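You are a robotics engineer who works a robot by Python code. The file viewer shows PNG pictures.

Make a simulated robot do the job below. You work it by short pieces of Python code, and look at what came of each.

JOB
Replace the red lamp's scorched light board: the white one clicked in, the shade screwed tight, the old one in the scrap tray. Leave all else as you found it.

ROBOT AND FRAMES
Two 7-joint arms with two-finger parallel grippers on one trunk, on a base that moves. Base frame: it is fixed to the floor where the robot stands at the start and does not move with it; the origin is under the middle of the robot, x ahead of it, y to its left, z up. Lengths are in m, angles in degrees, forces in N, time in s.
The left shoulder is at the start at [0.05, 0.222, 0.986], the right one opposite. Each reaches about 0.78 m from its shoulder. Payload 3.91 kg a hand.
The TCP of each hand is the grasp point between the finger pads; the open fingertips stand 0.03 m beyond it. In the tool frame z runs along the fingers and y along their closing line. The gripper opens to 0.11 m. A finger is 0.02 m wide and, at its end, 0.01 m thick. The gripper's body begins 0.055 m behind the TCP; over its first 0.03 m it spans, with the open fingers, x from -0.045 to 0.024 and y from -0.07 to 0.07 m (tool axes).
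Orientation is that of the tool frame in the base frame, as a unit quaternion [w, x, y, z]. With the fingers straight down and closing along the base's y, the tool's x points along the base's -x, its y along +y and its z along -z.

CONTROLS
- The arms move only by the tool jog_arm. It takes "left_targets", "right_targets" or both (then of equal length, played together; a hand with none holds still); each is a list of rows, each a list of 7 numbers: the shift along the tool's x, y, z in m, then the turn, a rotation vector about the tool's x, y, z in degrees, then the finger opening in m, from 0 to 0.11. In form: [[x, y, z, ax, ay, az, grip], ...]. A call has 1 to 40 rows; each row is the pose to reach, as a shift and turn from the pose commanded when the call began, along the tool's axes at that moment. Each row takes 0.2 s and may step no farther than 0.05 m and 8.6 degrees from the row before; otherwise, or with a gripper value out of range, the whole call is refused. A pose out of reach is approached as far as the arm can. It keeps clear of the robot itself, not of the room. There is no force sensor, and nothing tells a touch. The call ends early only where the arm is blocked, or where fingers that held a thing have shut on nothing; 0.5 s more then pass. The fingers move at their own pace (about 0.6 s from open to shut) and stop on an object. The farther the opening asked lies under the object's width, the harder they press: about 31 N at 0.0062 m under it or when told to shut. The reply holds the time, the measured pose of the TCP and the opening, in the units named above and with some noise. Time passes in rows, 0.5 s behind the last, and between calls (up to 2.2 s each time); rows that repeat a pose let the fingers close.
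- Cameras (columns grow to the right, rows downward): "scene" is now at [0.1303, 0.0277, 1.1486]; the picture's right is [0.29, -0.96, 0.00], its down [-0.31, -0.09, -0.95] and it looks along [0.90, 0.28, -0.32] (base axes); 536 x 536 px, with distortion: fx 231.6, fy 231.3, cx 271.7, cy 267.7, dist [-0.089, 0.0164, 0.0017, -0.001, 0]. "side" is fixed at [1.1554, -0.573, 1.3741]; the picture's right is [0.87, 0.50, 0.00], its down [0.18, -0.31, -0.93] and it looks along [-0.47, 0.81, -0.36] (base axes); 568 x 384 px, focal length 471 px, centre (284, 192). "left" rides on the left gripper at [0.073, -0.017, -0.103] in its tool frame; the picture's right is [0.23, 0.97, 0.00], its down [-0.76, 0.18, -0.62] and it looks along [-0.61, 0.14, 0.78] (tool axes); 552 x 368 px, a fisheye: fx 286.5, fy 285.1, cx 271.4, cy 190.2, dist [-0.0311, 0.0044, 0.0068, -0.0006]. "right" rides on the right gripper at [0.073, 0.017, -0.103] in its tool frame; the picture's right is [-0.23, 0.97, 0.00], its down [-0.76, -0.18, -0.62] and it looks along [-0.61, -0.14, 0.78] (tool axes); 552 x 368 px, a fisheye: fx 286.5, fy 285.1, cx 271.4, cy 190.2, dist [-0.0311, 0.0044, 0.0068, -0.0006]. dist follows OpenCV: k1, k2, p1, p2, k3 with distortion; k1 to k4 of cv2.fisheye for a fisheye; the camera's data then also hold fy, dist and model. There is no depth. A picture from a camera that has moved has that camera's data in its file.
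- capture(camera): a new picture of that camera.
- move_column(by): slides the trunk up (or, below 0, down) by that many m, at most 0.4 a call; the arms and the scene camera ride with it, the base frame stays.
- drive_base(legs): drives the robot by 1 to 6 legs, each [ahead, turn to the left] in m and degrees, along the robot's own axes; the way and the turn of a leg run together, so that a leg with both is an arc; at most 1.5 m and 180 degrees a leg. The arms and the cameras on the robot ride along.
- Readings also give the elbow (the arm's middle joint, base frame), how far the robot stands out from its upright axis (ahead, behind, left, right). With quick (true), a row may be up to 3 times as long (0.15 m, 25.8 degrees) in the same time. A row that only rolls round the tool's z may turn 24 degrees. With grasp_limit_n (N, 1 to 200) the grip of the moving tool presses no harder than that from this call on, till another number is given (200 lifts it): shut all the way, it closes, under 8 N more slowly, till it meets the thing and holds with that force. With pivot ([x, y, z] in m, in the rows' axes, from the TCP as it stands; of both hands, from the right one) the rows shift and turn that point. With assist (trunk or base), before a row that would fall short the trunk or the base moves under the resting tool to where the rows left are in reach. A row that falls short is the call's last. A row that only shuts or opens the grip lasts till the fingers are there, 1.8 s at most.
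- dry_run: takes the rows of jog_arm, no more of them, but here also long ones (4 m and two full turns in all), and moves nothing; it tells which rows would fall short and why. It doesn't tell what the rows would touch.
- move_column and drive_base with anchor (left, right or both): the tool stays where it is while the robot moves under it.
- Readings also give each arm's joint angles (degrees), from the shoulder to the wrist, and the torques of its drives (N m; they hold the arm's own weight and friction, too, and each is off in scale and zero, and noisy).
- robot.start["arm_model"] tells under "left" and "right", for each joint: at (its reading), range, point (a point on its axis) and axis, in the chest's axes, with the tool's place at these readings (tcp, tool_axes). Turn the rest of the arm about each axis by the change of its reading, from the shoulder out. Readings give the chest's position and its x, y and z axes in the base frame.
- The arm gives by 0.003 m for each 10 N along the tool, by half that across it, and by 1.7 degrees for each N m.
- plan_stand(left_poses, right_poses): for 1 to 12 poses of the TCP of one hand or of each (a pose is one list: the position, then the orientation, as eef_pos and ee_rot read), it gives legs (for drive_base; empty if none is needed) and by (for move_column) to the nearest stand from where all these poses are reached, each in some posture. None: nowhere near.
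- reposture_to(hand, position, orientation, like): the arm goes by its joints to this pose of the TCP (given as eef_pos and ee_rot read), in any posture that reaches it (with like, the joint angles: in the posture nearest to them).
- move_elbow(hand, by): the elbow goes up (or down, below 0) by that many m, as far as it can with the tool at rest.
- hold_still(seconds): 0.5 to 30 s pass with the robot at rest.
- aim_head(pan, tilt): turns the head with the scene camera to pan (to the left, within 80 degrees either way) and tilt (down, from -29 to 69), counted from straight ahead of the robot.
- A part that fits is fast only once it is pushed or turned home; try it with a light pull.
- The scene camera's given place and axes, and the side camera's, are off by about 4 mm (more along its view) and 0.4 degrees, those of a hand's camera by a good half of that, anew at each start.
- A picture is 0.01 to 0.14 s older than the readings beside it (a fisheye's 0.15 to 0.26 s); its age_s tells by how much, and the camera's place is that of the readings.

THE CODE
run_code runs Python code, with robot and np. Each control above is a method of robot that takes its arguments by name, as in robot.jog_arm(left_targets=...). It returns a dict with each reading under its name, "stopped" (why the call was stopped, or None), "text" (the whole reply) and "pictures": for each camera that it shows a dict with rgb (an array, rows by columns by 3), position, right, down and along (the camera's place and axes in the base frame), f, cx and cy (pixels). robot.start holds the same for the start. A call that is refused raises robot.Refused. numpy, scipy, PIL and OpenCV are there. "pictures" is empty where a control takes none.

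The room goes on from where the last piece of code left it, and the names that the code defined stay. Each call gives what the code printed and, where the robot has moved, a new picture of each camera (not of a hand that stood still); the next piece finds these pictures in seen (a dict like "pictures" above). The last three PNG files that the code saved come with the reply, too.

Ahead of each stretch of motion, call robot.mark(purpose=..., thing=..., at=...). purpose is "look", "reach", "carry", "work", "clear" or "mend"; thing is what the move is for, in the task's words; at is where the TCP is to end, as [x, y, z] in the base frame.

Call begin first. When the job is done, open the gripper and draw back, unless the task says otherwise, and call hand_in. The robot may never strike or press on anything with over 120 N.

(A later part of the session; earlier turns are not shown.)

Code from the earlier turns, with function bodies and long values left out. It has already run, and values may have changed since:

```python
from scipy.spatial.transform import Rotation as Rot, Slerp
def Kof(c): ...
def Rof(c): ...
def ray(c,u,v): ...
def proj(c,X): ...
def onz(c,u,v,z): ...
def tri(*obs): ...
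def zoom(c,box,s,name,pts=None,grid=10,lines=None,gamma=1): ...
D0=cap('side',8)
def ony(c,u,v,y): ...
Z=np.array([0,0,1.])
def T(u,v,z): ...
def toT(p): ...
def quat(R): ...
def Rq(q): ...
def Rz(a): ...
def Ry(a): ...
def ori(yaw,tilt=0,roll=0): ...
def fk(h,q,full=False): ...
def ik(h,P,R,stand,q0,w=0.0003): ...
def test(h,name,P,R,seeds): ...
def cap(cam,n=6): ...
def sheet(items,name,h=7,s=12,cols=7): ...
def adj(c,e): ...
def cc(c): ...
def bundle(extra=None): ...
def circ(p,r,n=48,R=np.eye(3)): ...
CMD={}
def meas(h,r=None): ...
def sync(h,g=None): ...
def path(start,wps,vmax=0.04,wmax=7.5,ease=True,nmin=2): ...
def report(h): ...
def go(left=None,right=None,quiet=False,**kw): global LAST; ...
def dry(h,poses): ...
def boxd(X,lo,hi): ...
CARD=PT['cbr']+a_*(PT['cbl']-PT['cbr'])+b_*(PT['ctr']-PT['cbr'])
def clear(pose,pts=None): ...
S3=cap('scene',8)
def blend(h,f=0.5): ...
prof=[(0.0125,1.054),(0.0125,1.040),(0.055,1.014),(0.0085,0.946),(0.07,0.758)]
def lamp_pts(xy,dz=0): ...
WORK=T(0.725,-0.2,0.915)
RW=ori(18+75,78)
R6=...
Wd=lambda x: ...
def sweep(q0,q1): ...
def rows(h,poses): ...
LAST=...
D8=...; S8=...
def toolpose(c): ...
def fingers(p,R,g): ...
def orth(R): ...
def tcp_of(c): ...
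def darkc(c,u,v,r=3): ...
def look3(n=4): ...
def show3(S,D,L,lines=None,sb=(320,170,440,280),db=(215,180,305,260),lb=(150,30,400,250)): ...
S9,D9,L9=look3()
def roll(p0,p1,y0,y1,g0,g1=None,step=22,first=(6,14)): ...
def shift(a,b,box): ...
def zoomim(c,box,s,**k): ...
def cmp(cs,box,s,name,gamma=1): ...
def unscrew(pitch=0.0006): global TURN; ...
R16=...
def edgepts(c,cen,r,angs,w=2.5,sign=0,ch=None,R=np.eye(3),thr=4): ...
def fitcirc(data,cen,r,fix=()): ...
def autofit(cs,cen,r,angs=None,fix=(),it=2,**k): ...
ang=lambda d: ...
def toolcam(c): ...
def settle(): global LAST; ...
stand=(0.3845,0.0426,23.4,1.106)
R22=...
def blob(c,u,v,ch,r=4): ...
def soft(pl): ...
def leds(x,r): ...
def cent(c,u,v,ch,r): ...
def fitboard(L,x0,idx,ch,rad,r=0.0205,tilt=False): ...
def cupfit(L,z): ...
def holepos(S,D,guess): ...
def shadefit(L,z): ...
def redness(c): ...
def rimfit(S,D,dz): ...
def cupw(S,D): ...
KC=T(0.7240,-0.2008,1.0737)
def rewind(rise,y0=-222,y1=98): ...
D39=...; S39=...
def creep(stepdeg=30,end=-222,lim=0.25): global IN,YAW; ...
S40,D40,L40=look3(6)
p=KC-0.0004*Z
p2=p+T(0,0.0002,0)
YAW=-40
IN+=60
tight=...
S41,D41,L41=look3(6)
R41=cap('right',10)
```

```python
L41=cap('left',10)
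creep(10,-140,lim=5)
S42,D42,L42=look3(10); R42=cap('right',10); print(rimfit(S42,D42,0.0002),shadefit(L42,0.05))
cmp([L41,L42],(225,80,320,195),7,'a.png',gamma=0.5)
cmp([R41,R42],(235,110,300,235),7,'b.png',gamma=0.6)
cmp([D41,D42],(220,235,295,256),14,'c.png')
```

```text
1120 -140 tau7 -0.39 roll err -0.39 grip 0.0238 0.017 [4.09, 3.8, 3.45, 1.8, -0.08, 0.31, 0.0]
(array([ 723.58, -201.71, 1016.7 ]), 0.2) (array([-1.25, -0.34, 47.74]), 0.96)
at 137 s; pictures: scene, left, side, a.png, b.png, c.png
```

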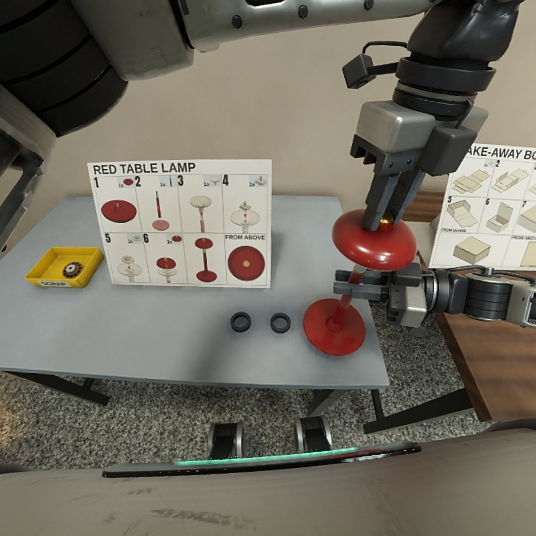

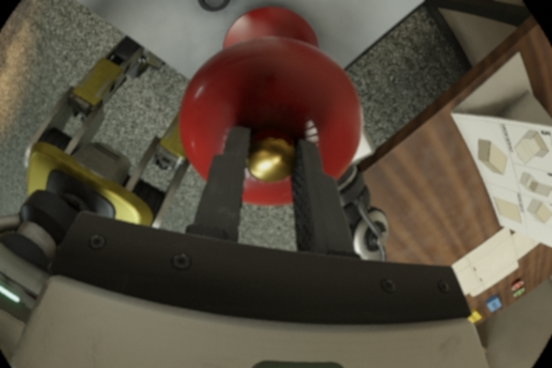

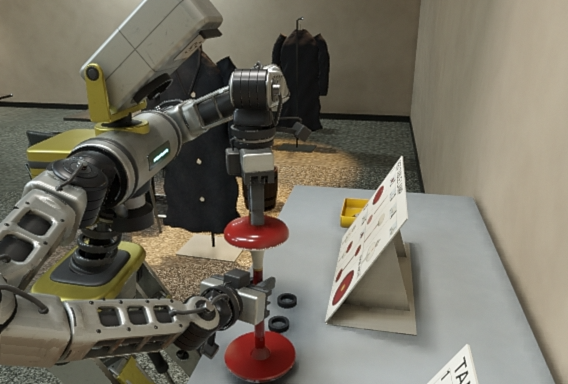

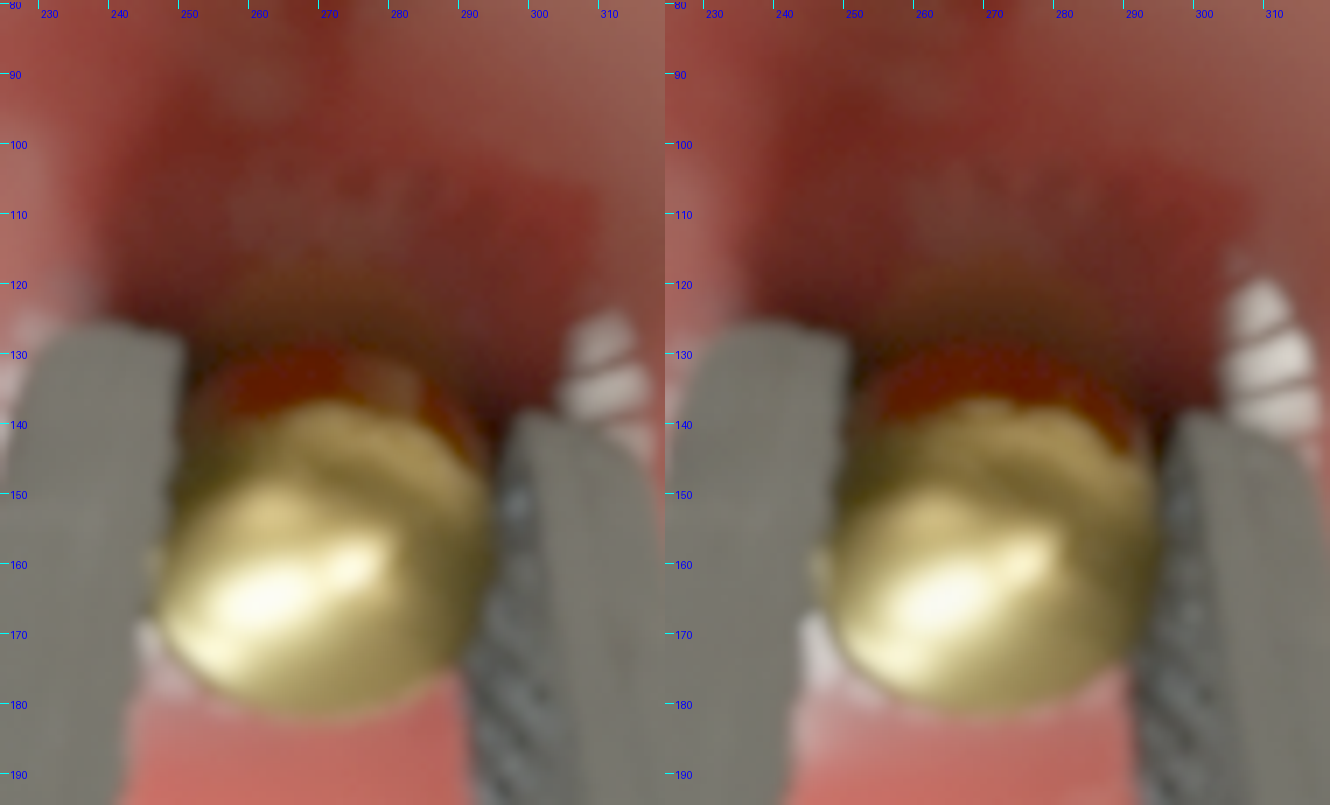

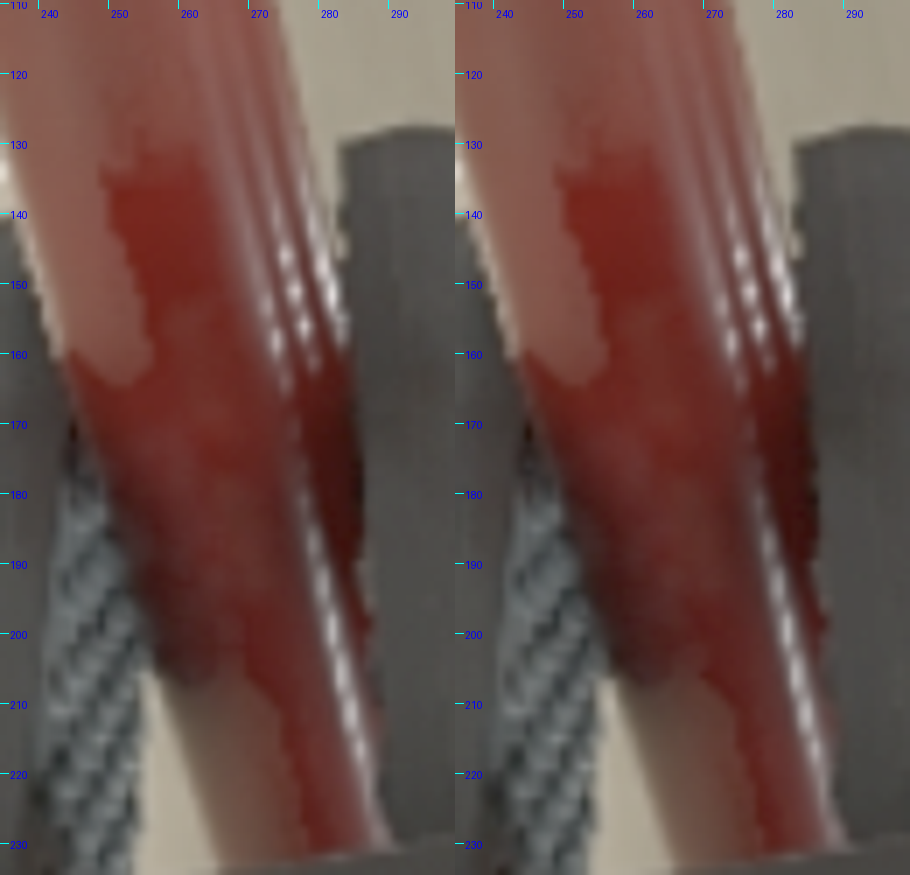

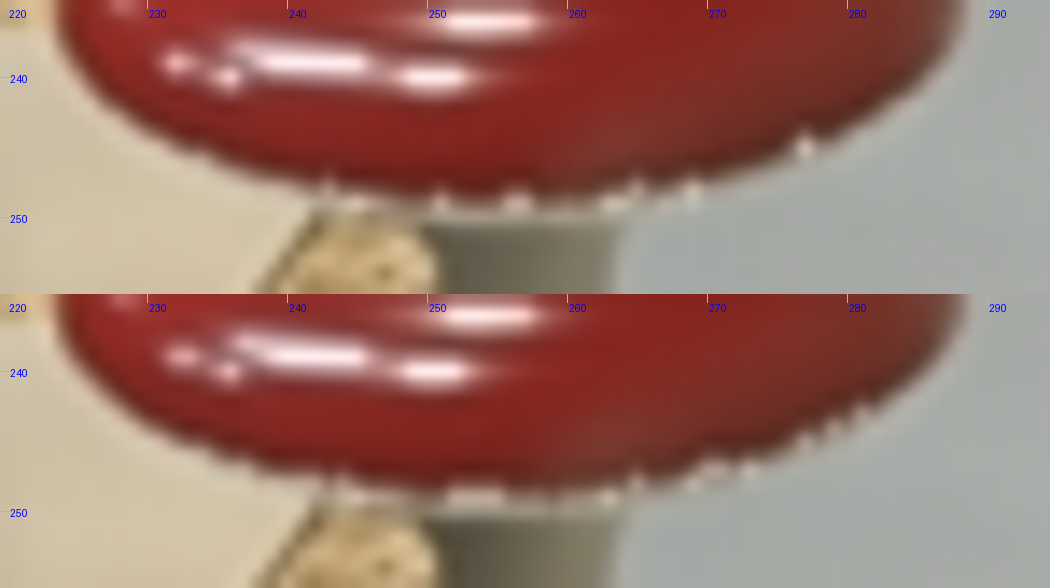

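```python
PL=T(0.70,0.08,1.15)
robot.mark(purpose='clear',thing='shade',at=[float(x) for x in PL])
c0=(KC-0.0005*Z,ori(YAW),0.05)
go(left=[c0]+path(c0,[(KC+0.03*Z,ori(YAW),0.05),(T(0.722,-0.14,1.13),ori(YAW+8),0.07),(PL,ori(YAW+45),0.11)]))
S43,D43,L43=look3(6); print('released',rimfit(S43,D43,0),'first',rimfit(S8,D8,0))
HB=T(1.119,-0.060,0.915); RB=ori(18+50,78)
back=path(CMD['right'],[(WORK+T(0.003,0,0.022),RW,0),(T(0.95,-0.2,0.94),ori(18+56,78),0),(T(1.07,-0.168,0.94),ori(18+50,78),0),(HB+T(-0.001,-0.012,0.02),RB,0),(HB+0.008*Z,RB,0)],vmax=0.025)
back+=[(HB+dz*Z,RB,0) for dz in (0.004,0.001,-0.0015)]
OBS2=np.vstack([CARD,[T(u,-0.058,0.742) for u in np.linspace(.83,1.026,20)],[T(1.026,v,0.742) for v in np.linspace(-.058,0.05,20)]])
mn=[]
for x in back:
    lp=np.vstack([circ([x[0][0],x[0][1],z+x[0][2]-0.915],r,36) for r,z in prof+[(0.07,0.74)]])
    mn.append((round(float(clear(x)),3),round(float(np.min(np.linalg.norm(lp[:,None]-OBS2[None],axis=2))),3)))
print(mn); dry('right',back); print(ik('right',HB,RB,stand,[74.8,12.1,-91.5,38.6,15.1,7.4,67.5]))
cmp([S8,S43],(320,190,430,285),6,'a.png'); cmp([D8,D43],(215,195,305,265),7,'b.png')
```

```text
t 139.4 chest [0.3843, 0.0418, 1.1054]
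left T [0.6995 0.0802 1.1495] err mm [-0.5  0.2 -0.5] rot err [-0.25 -0.07  0.11] grip 0.1086 
   q [125.7, 38.0, -85.2, 107.2, 125.8, -105.4, -43.0] tau [10.74, -0.92, 4.04, -3.9, 0.1, -0.13, -0.01] elbow [0.59 0.33 1.25]
released (array([ 723.75, -202.01, 1016.61]), 0.2) first (array([ 724.2 , -202.01, 1016.57]), 0.21)
[(0.193, 0.106), (0.196, 0.105), (0.18, 0.092), (0.166, 0.083), (0.153, 0.076), (0.142, 0.072), (0.132, 0.072), (0.121, 0.074), (0.112, 0.076), (0.107, 0.076), (0.106, 0.076), (0.107, 0.074), (0.111, 0.07), (0.117, 0.064), (0.112, 0.058), (0.098, 0.054), (0.082, 0.046), (0.067, 0.039), (0.056, 0.033), (0.046, 0.031), (0.038, 0.027), (0.036, 0.024), (0.038, 0.024), (0.039, 0.023), (0.04, 0.024)]
every row is in reach
(array([ 77.0534,   9.5664, -99.6239,  27.9708,  11.7603,  25.3734,
        76.0872]), np.float64(2.3583278634901946e-05), np.float64(0.006369439777287718), array([ 0.7953, -0.0545,  1.0362]))
at 139 s; pictures: scene, left, side, a.png, b.png
```

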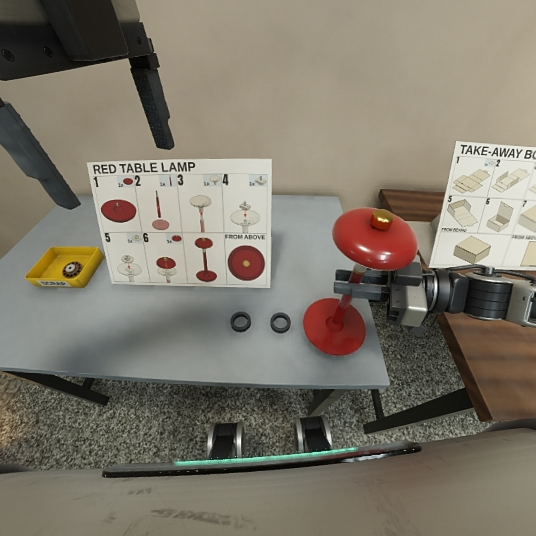

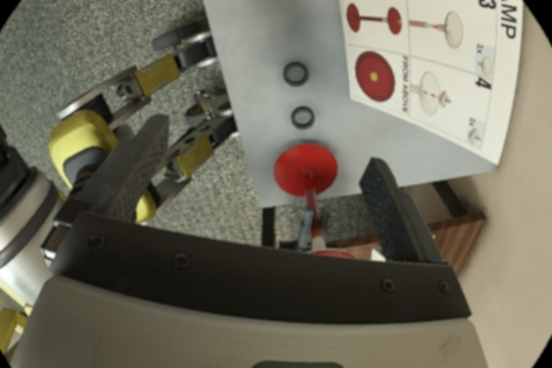

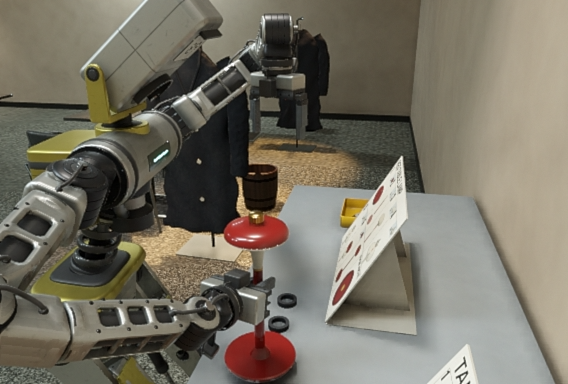

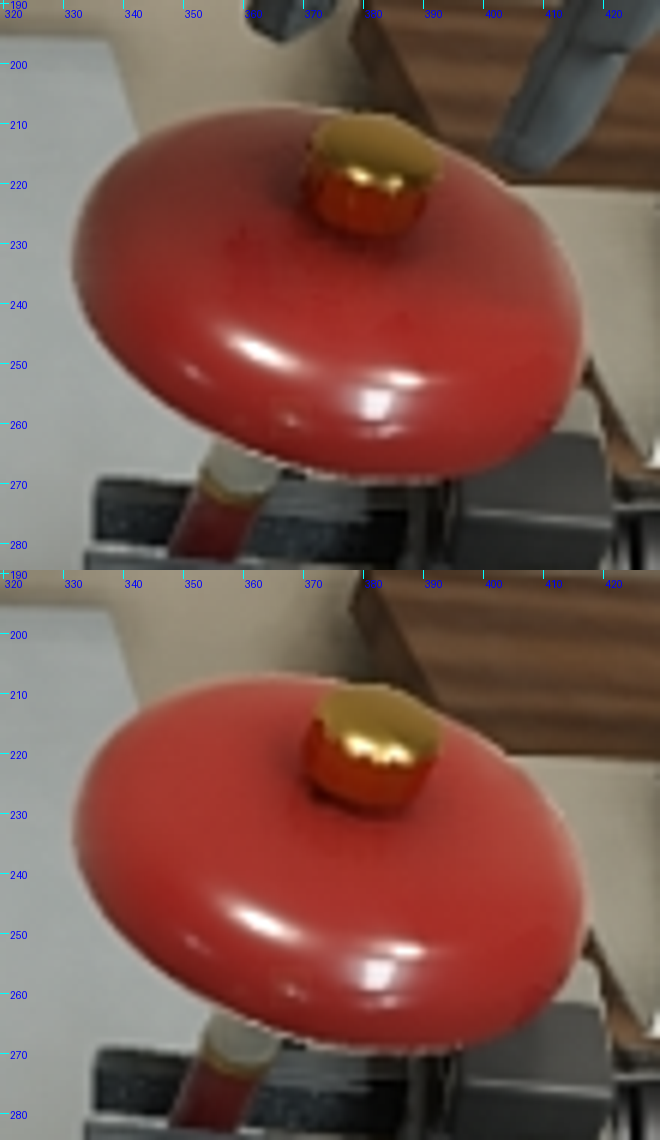

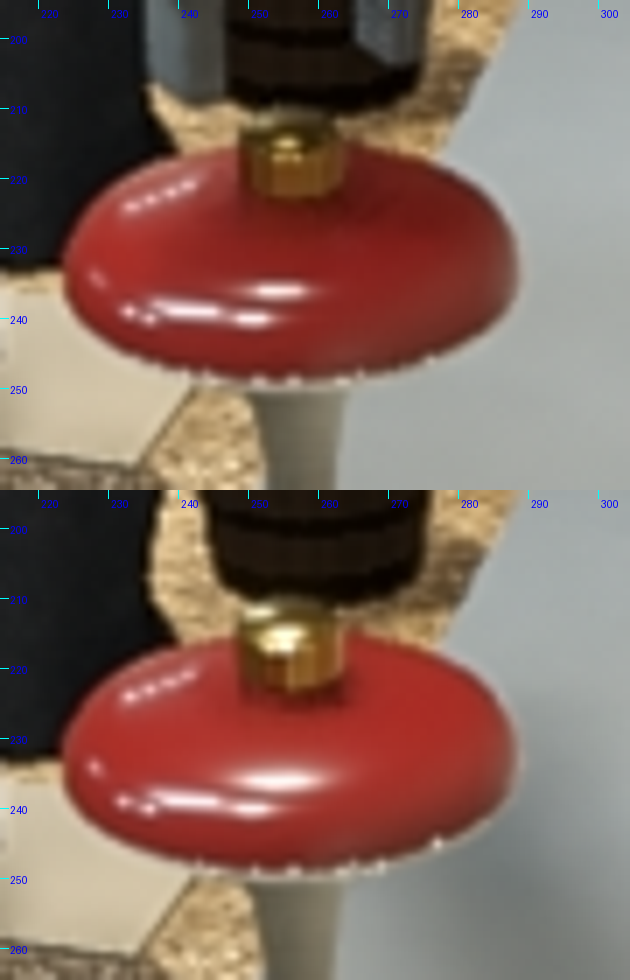

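```python
robot.mark(purpose='carry',thing='red lamp',at=[float(x) for x in HB])
go(right=back)
S44=cap('scene',4); D44=cap('side',4)
zoom(D44,(415,185,535,365),6,'a.png',pts=proj(cc(D44),lamp_pts(HB)))
zoom(S44,(235,105,335,235),8,'b.png',pts=proj(cc(S44),lamp_pts(HB)))
```

```text
t 144.7 chest [0.3845, 0.0417, 1.1055]
right T [ 1.1196 -0.06    0.9142] err mm [0.6 0.  0.7] rot err [-0.09  0.18  0.08] grip 0.017 
   q [76.4, 9.7, -96.5, 28.1, 6.8, 25.2, 78.4] tau [16.25, 0.37, 3.75, 0.46, 0.34, 0.01, 0.07] elbow [ 0.74 -0.3   1.03]
at 145 s; pictures: scene, right, side, a.png, b.png
```

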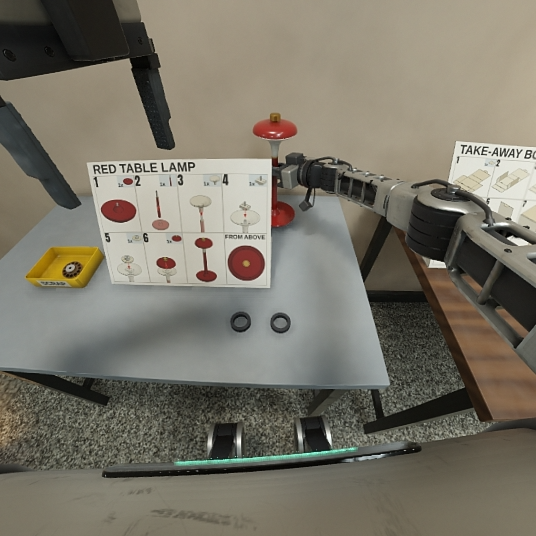

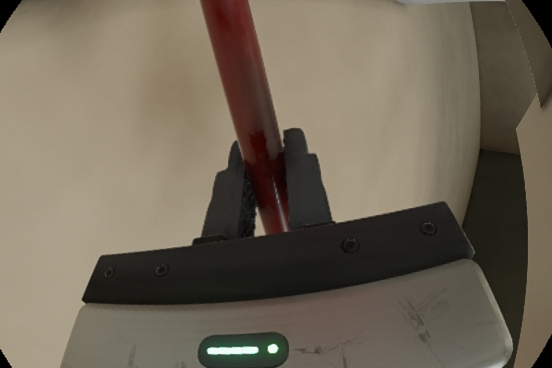

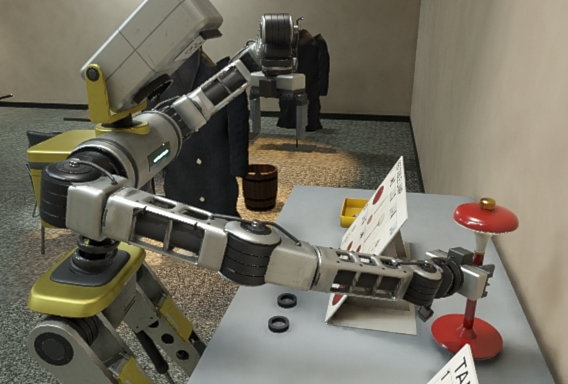

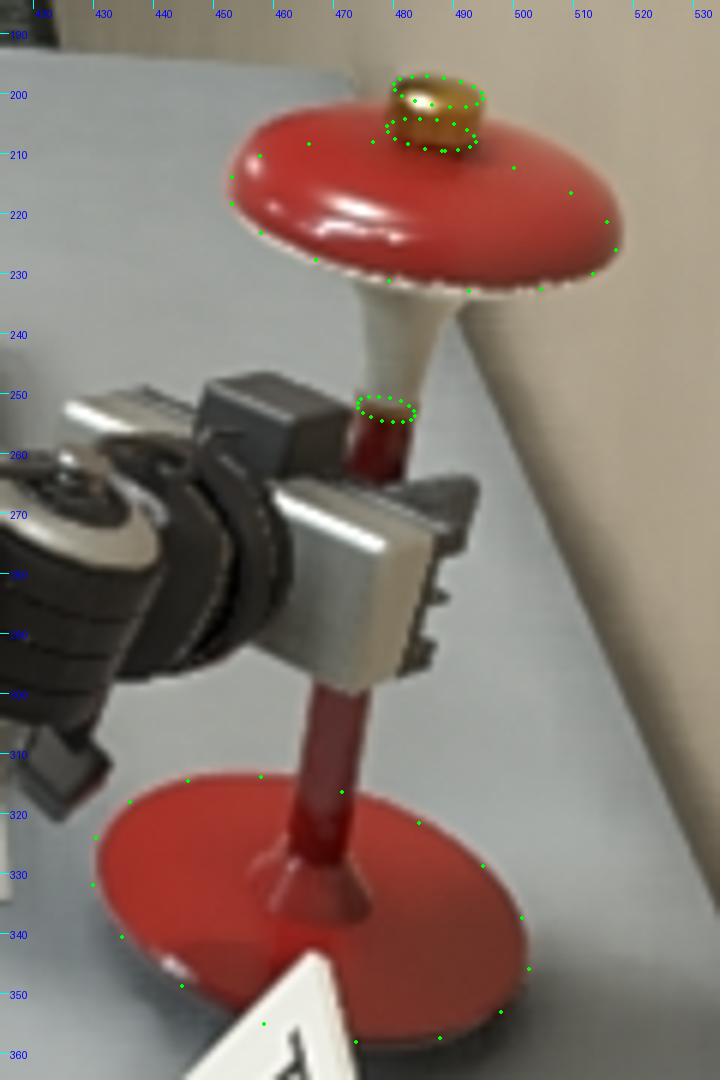

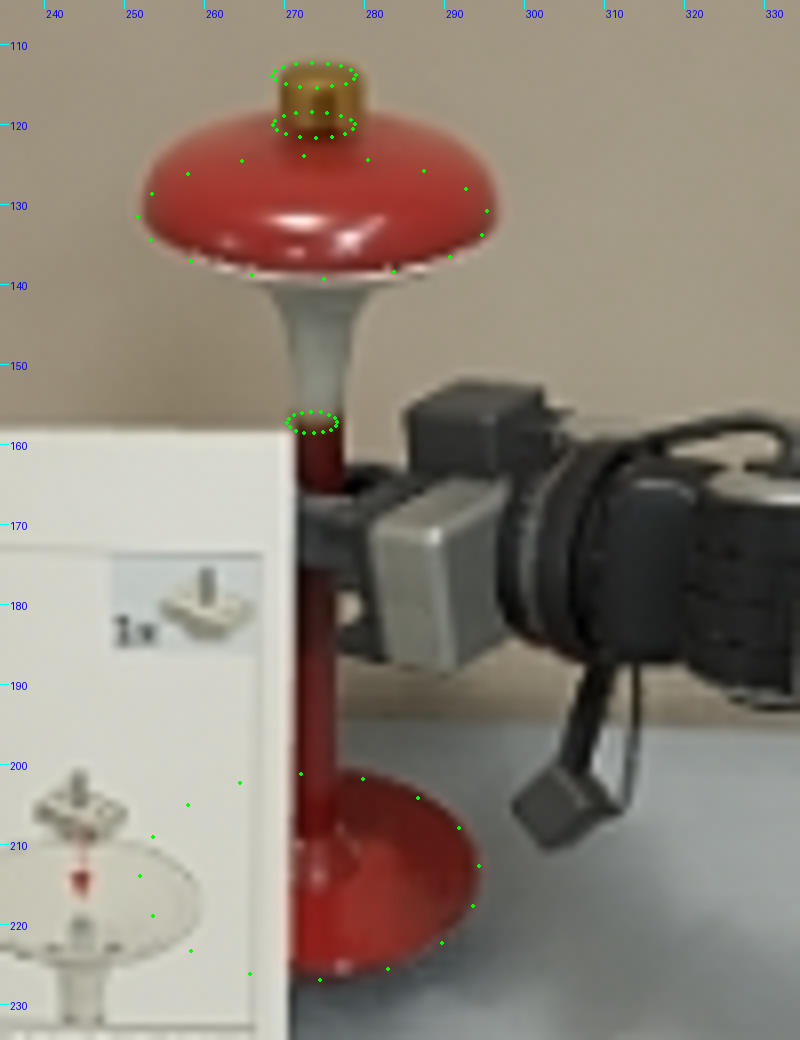

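```python
PR=T(0.88,-0.23,1.03); c0=(CMD['right'][0],RB,0.06)
pl=path(c0,[(HB-0.08*RB[:,2],RB,0.06),(T(0.99,-0.20,0.965),ori(18+44,76),0.08),(PR,ori(18+35,68),0.11)],vmax=0.035)
cl=[round(float(clear(x)),3) for x in pl]; print(cl)
if min(cl)>0.02:
    robot.mark(purpose='clear',thing='red lamp',at=[float(x) for x in PR])
    go(right=[c0]+pl)
    S45=cap('scene',6); D45=cap('side',6)
    cmp([S3,S45],(10,100,400,345),3,'a.png'); cmp([D0,D45],(415,185,535,365),5,'b.png')
    print('card',shift(S3,S45,(95,255,150,292)),'tray',shift(S3,S45,(20,245,55,292)),'ring',shift(S3,S45,(268,310,294,336)),'other card',shift(D0,D45,(440,358,480,380)))
```

```text
[0.04, 0.04, 0.044, 0.063, 0.073, 0.073, 0.078, 0.088, 0.104, 0.124, 0.14, 0.148]
t 148.1 chest [0.3847, 0.0418, 1.1054]
right T [ 0.8789 -0.2284  1.0314] err mm [-1.1  1.6  1.4] rot err [-0.16 -0.06 -0.2 ] grip 0.1101 
   q [120.9, 72.5, -125.0, 129.3, 34.7, -26.2, 65.5] tau [6.9, -3.42, 5.93, -0.12, -0.45, 0.49, 0.05] elbow [ 0.57 -0.57  1.15]
card [-0.06 -0.07] tray [-0.17 -0.06] ring [-0.06 -0.06] other card [-0.01  0.07]
at 148 s; pictures: scene, right, side, a.png, b.png
```

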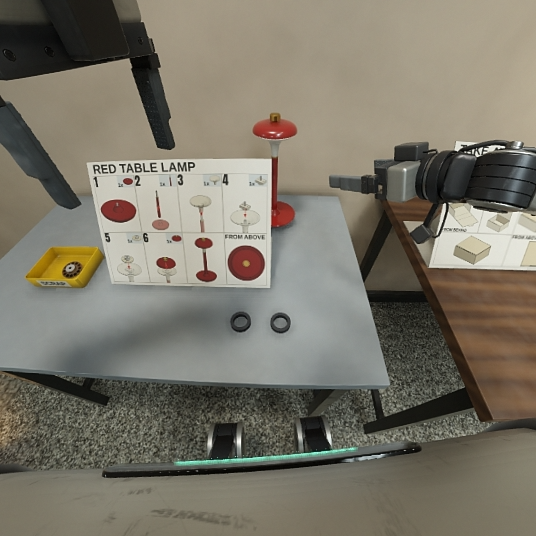

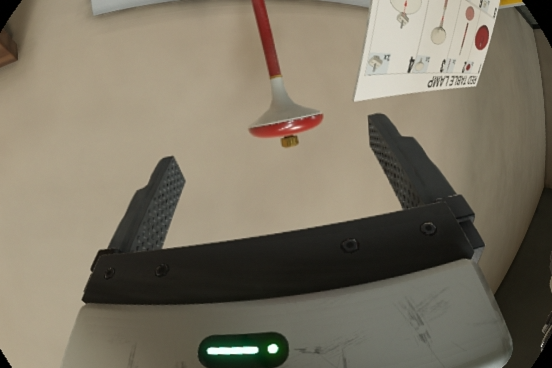

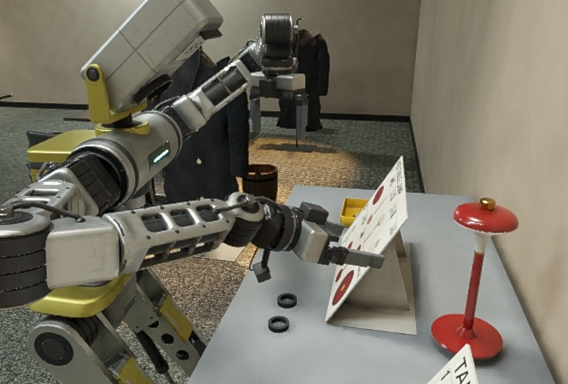

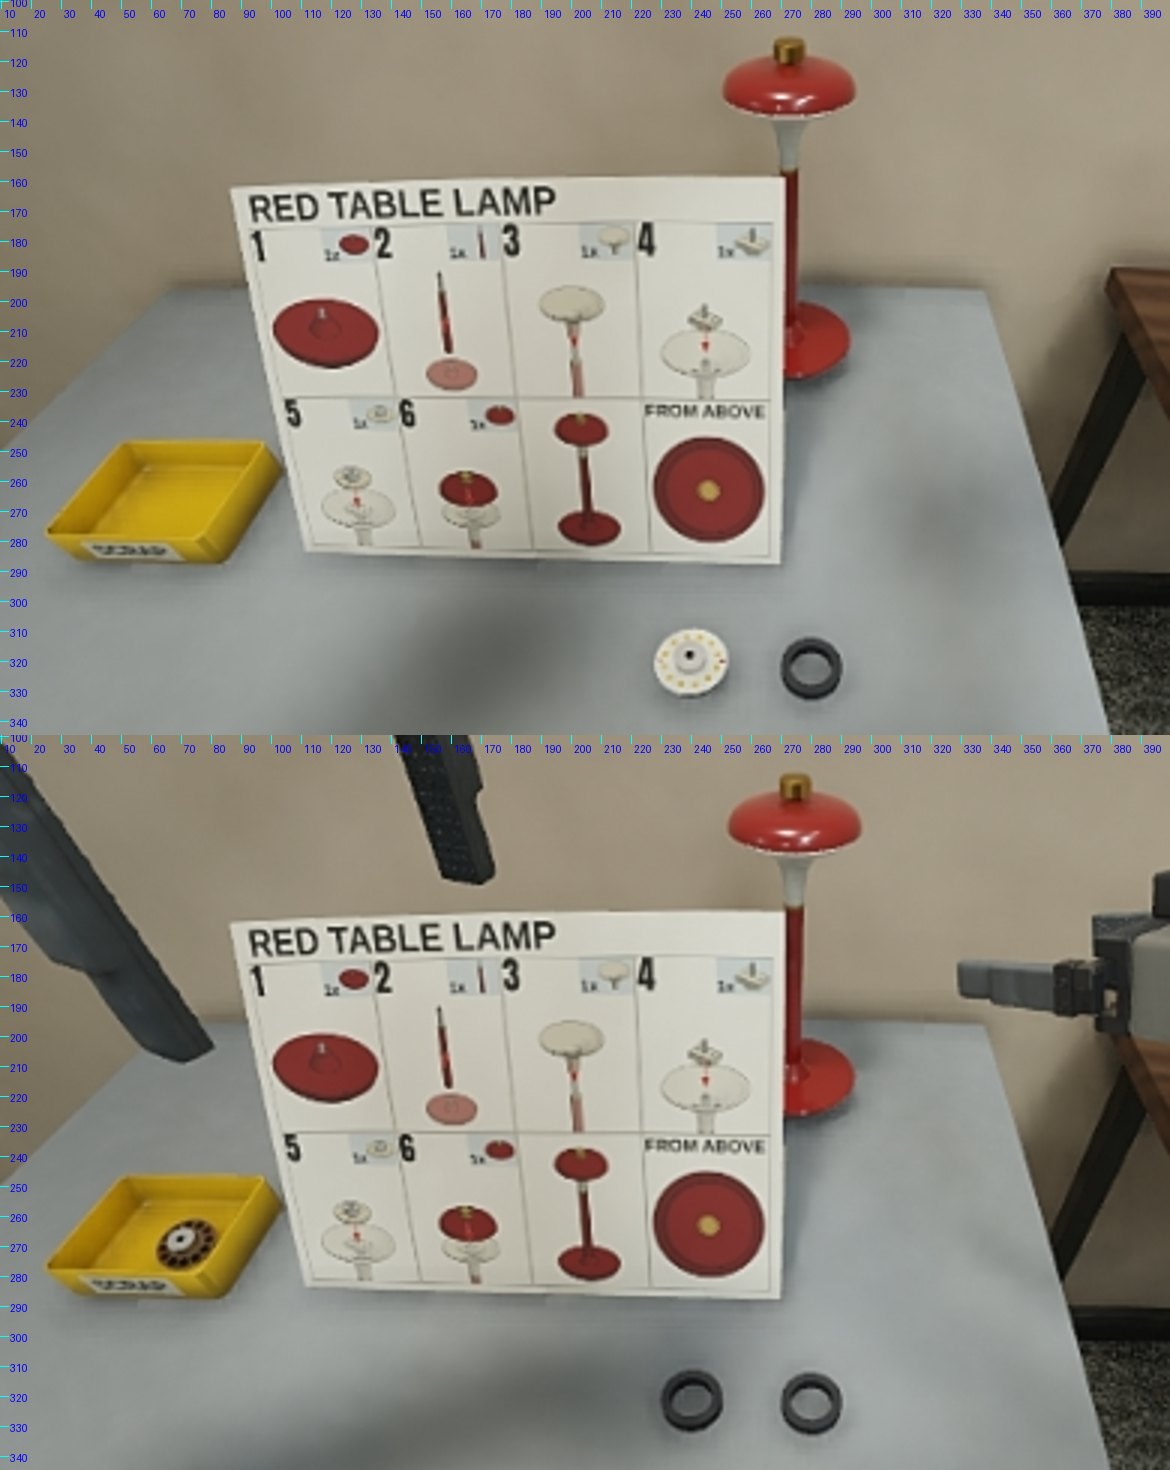

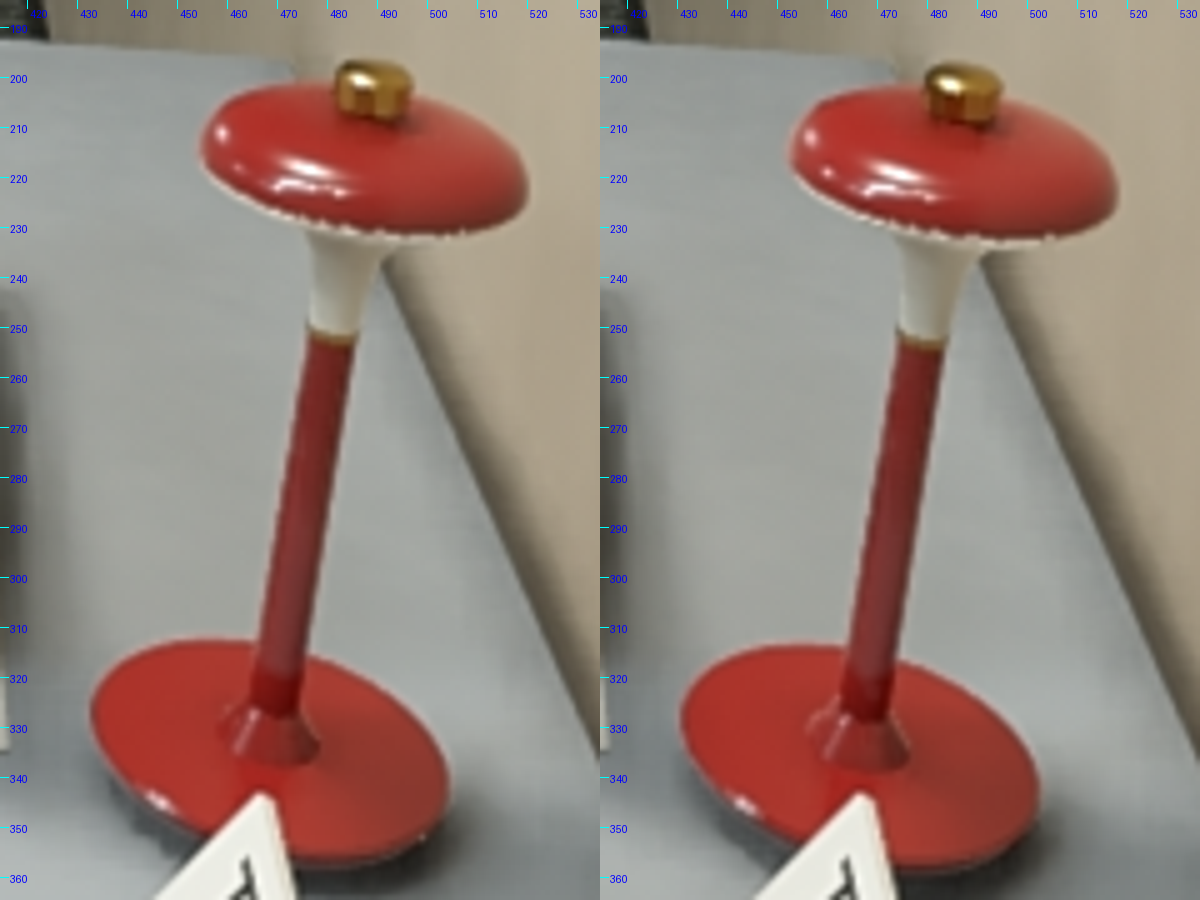

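Request:
hand_in()

```text
Handed in.
```

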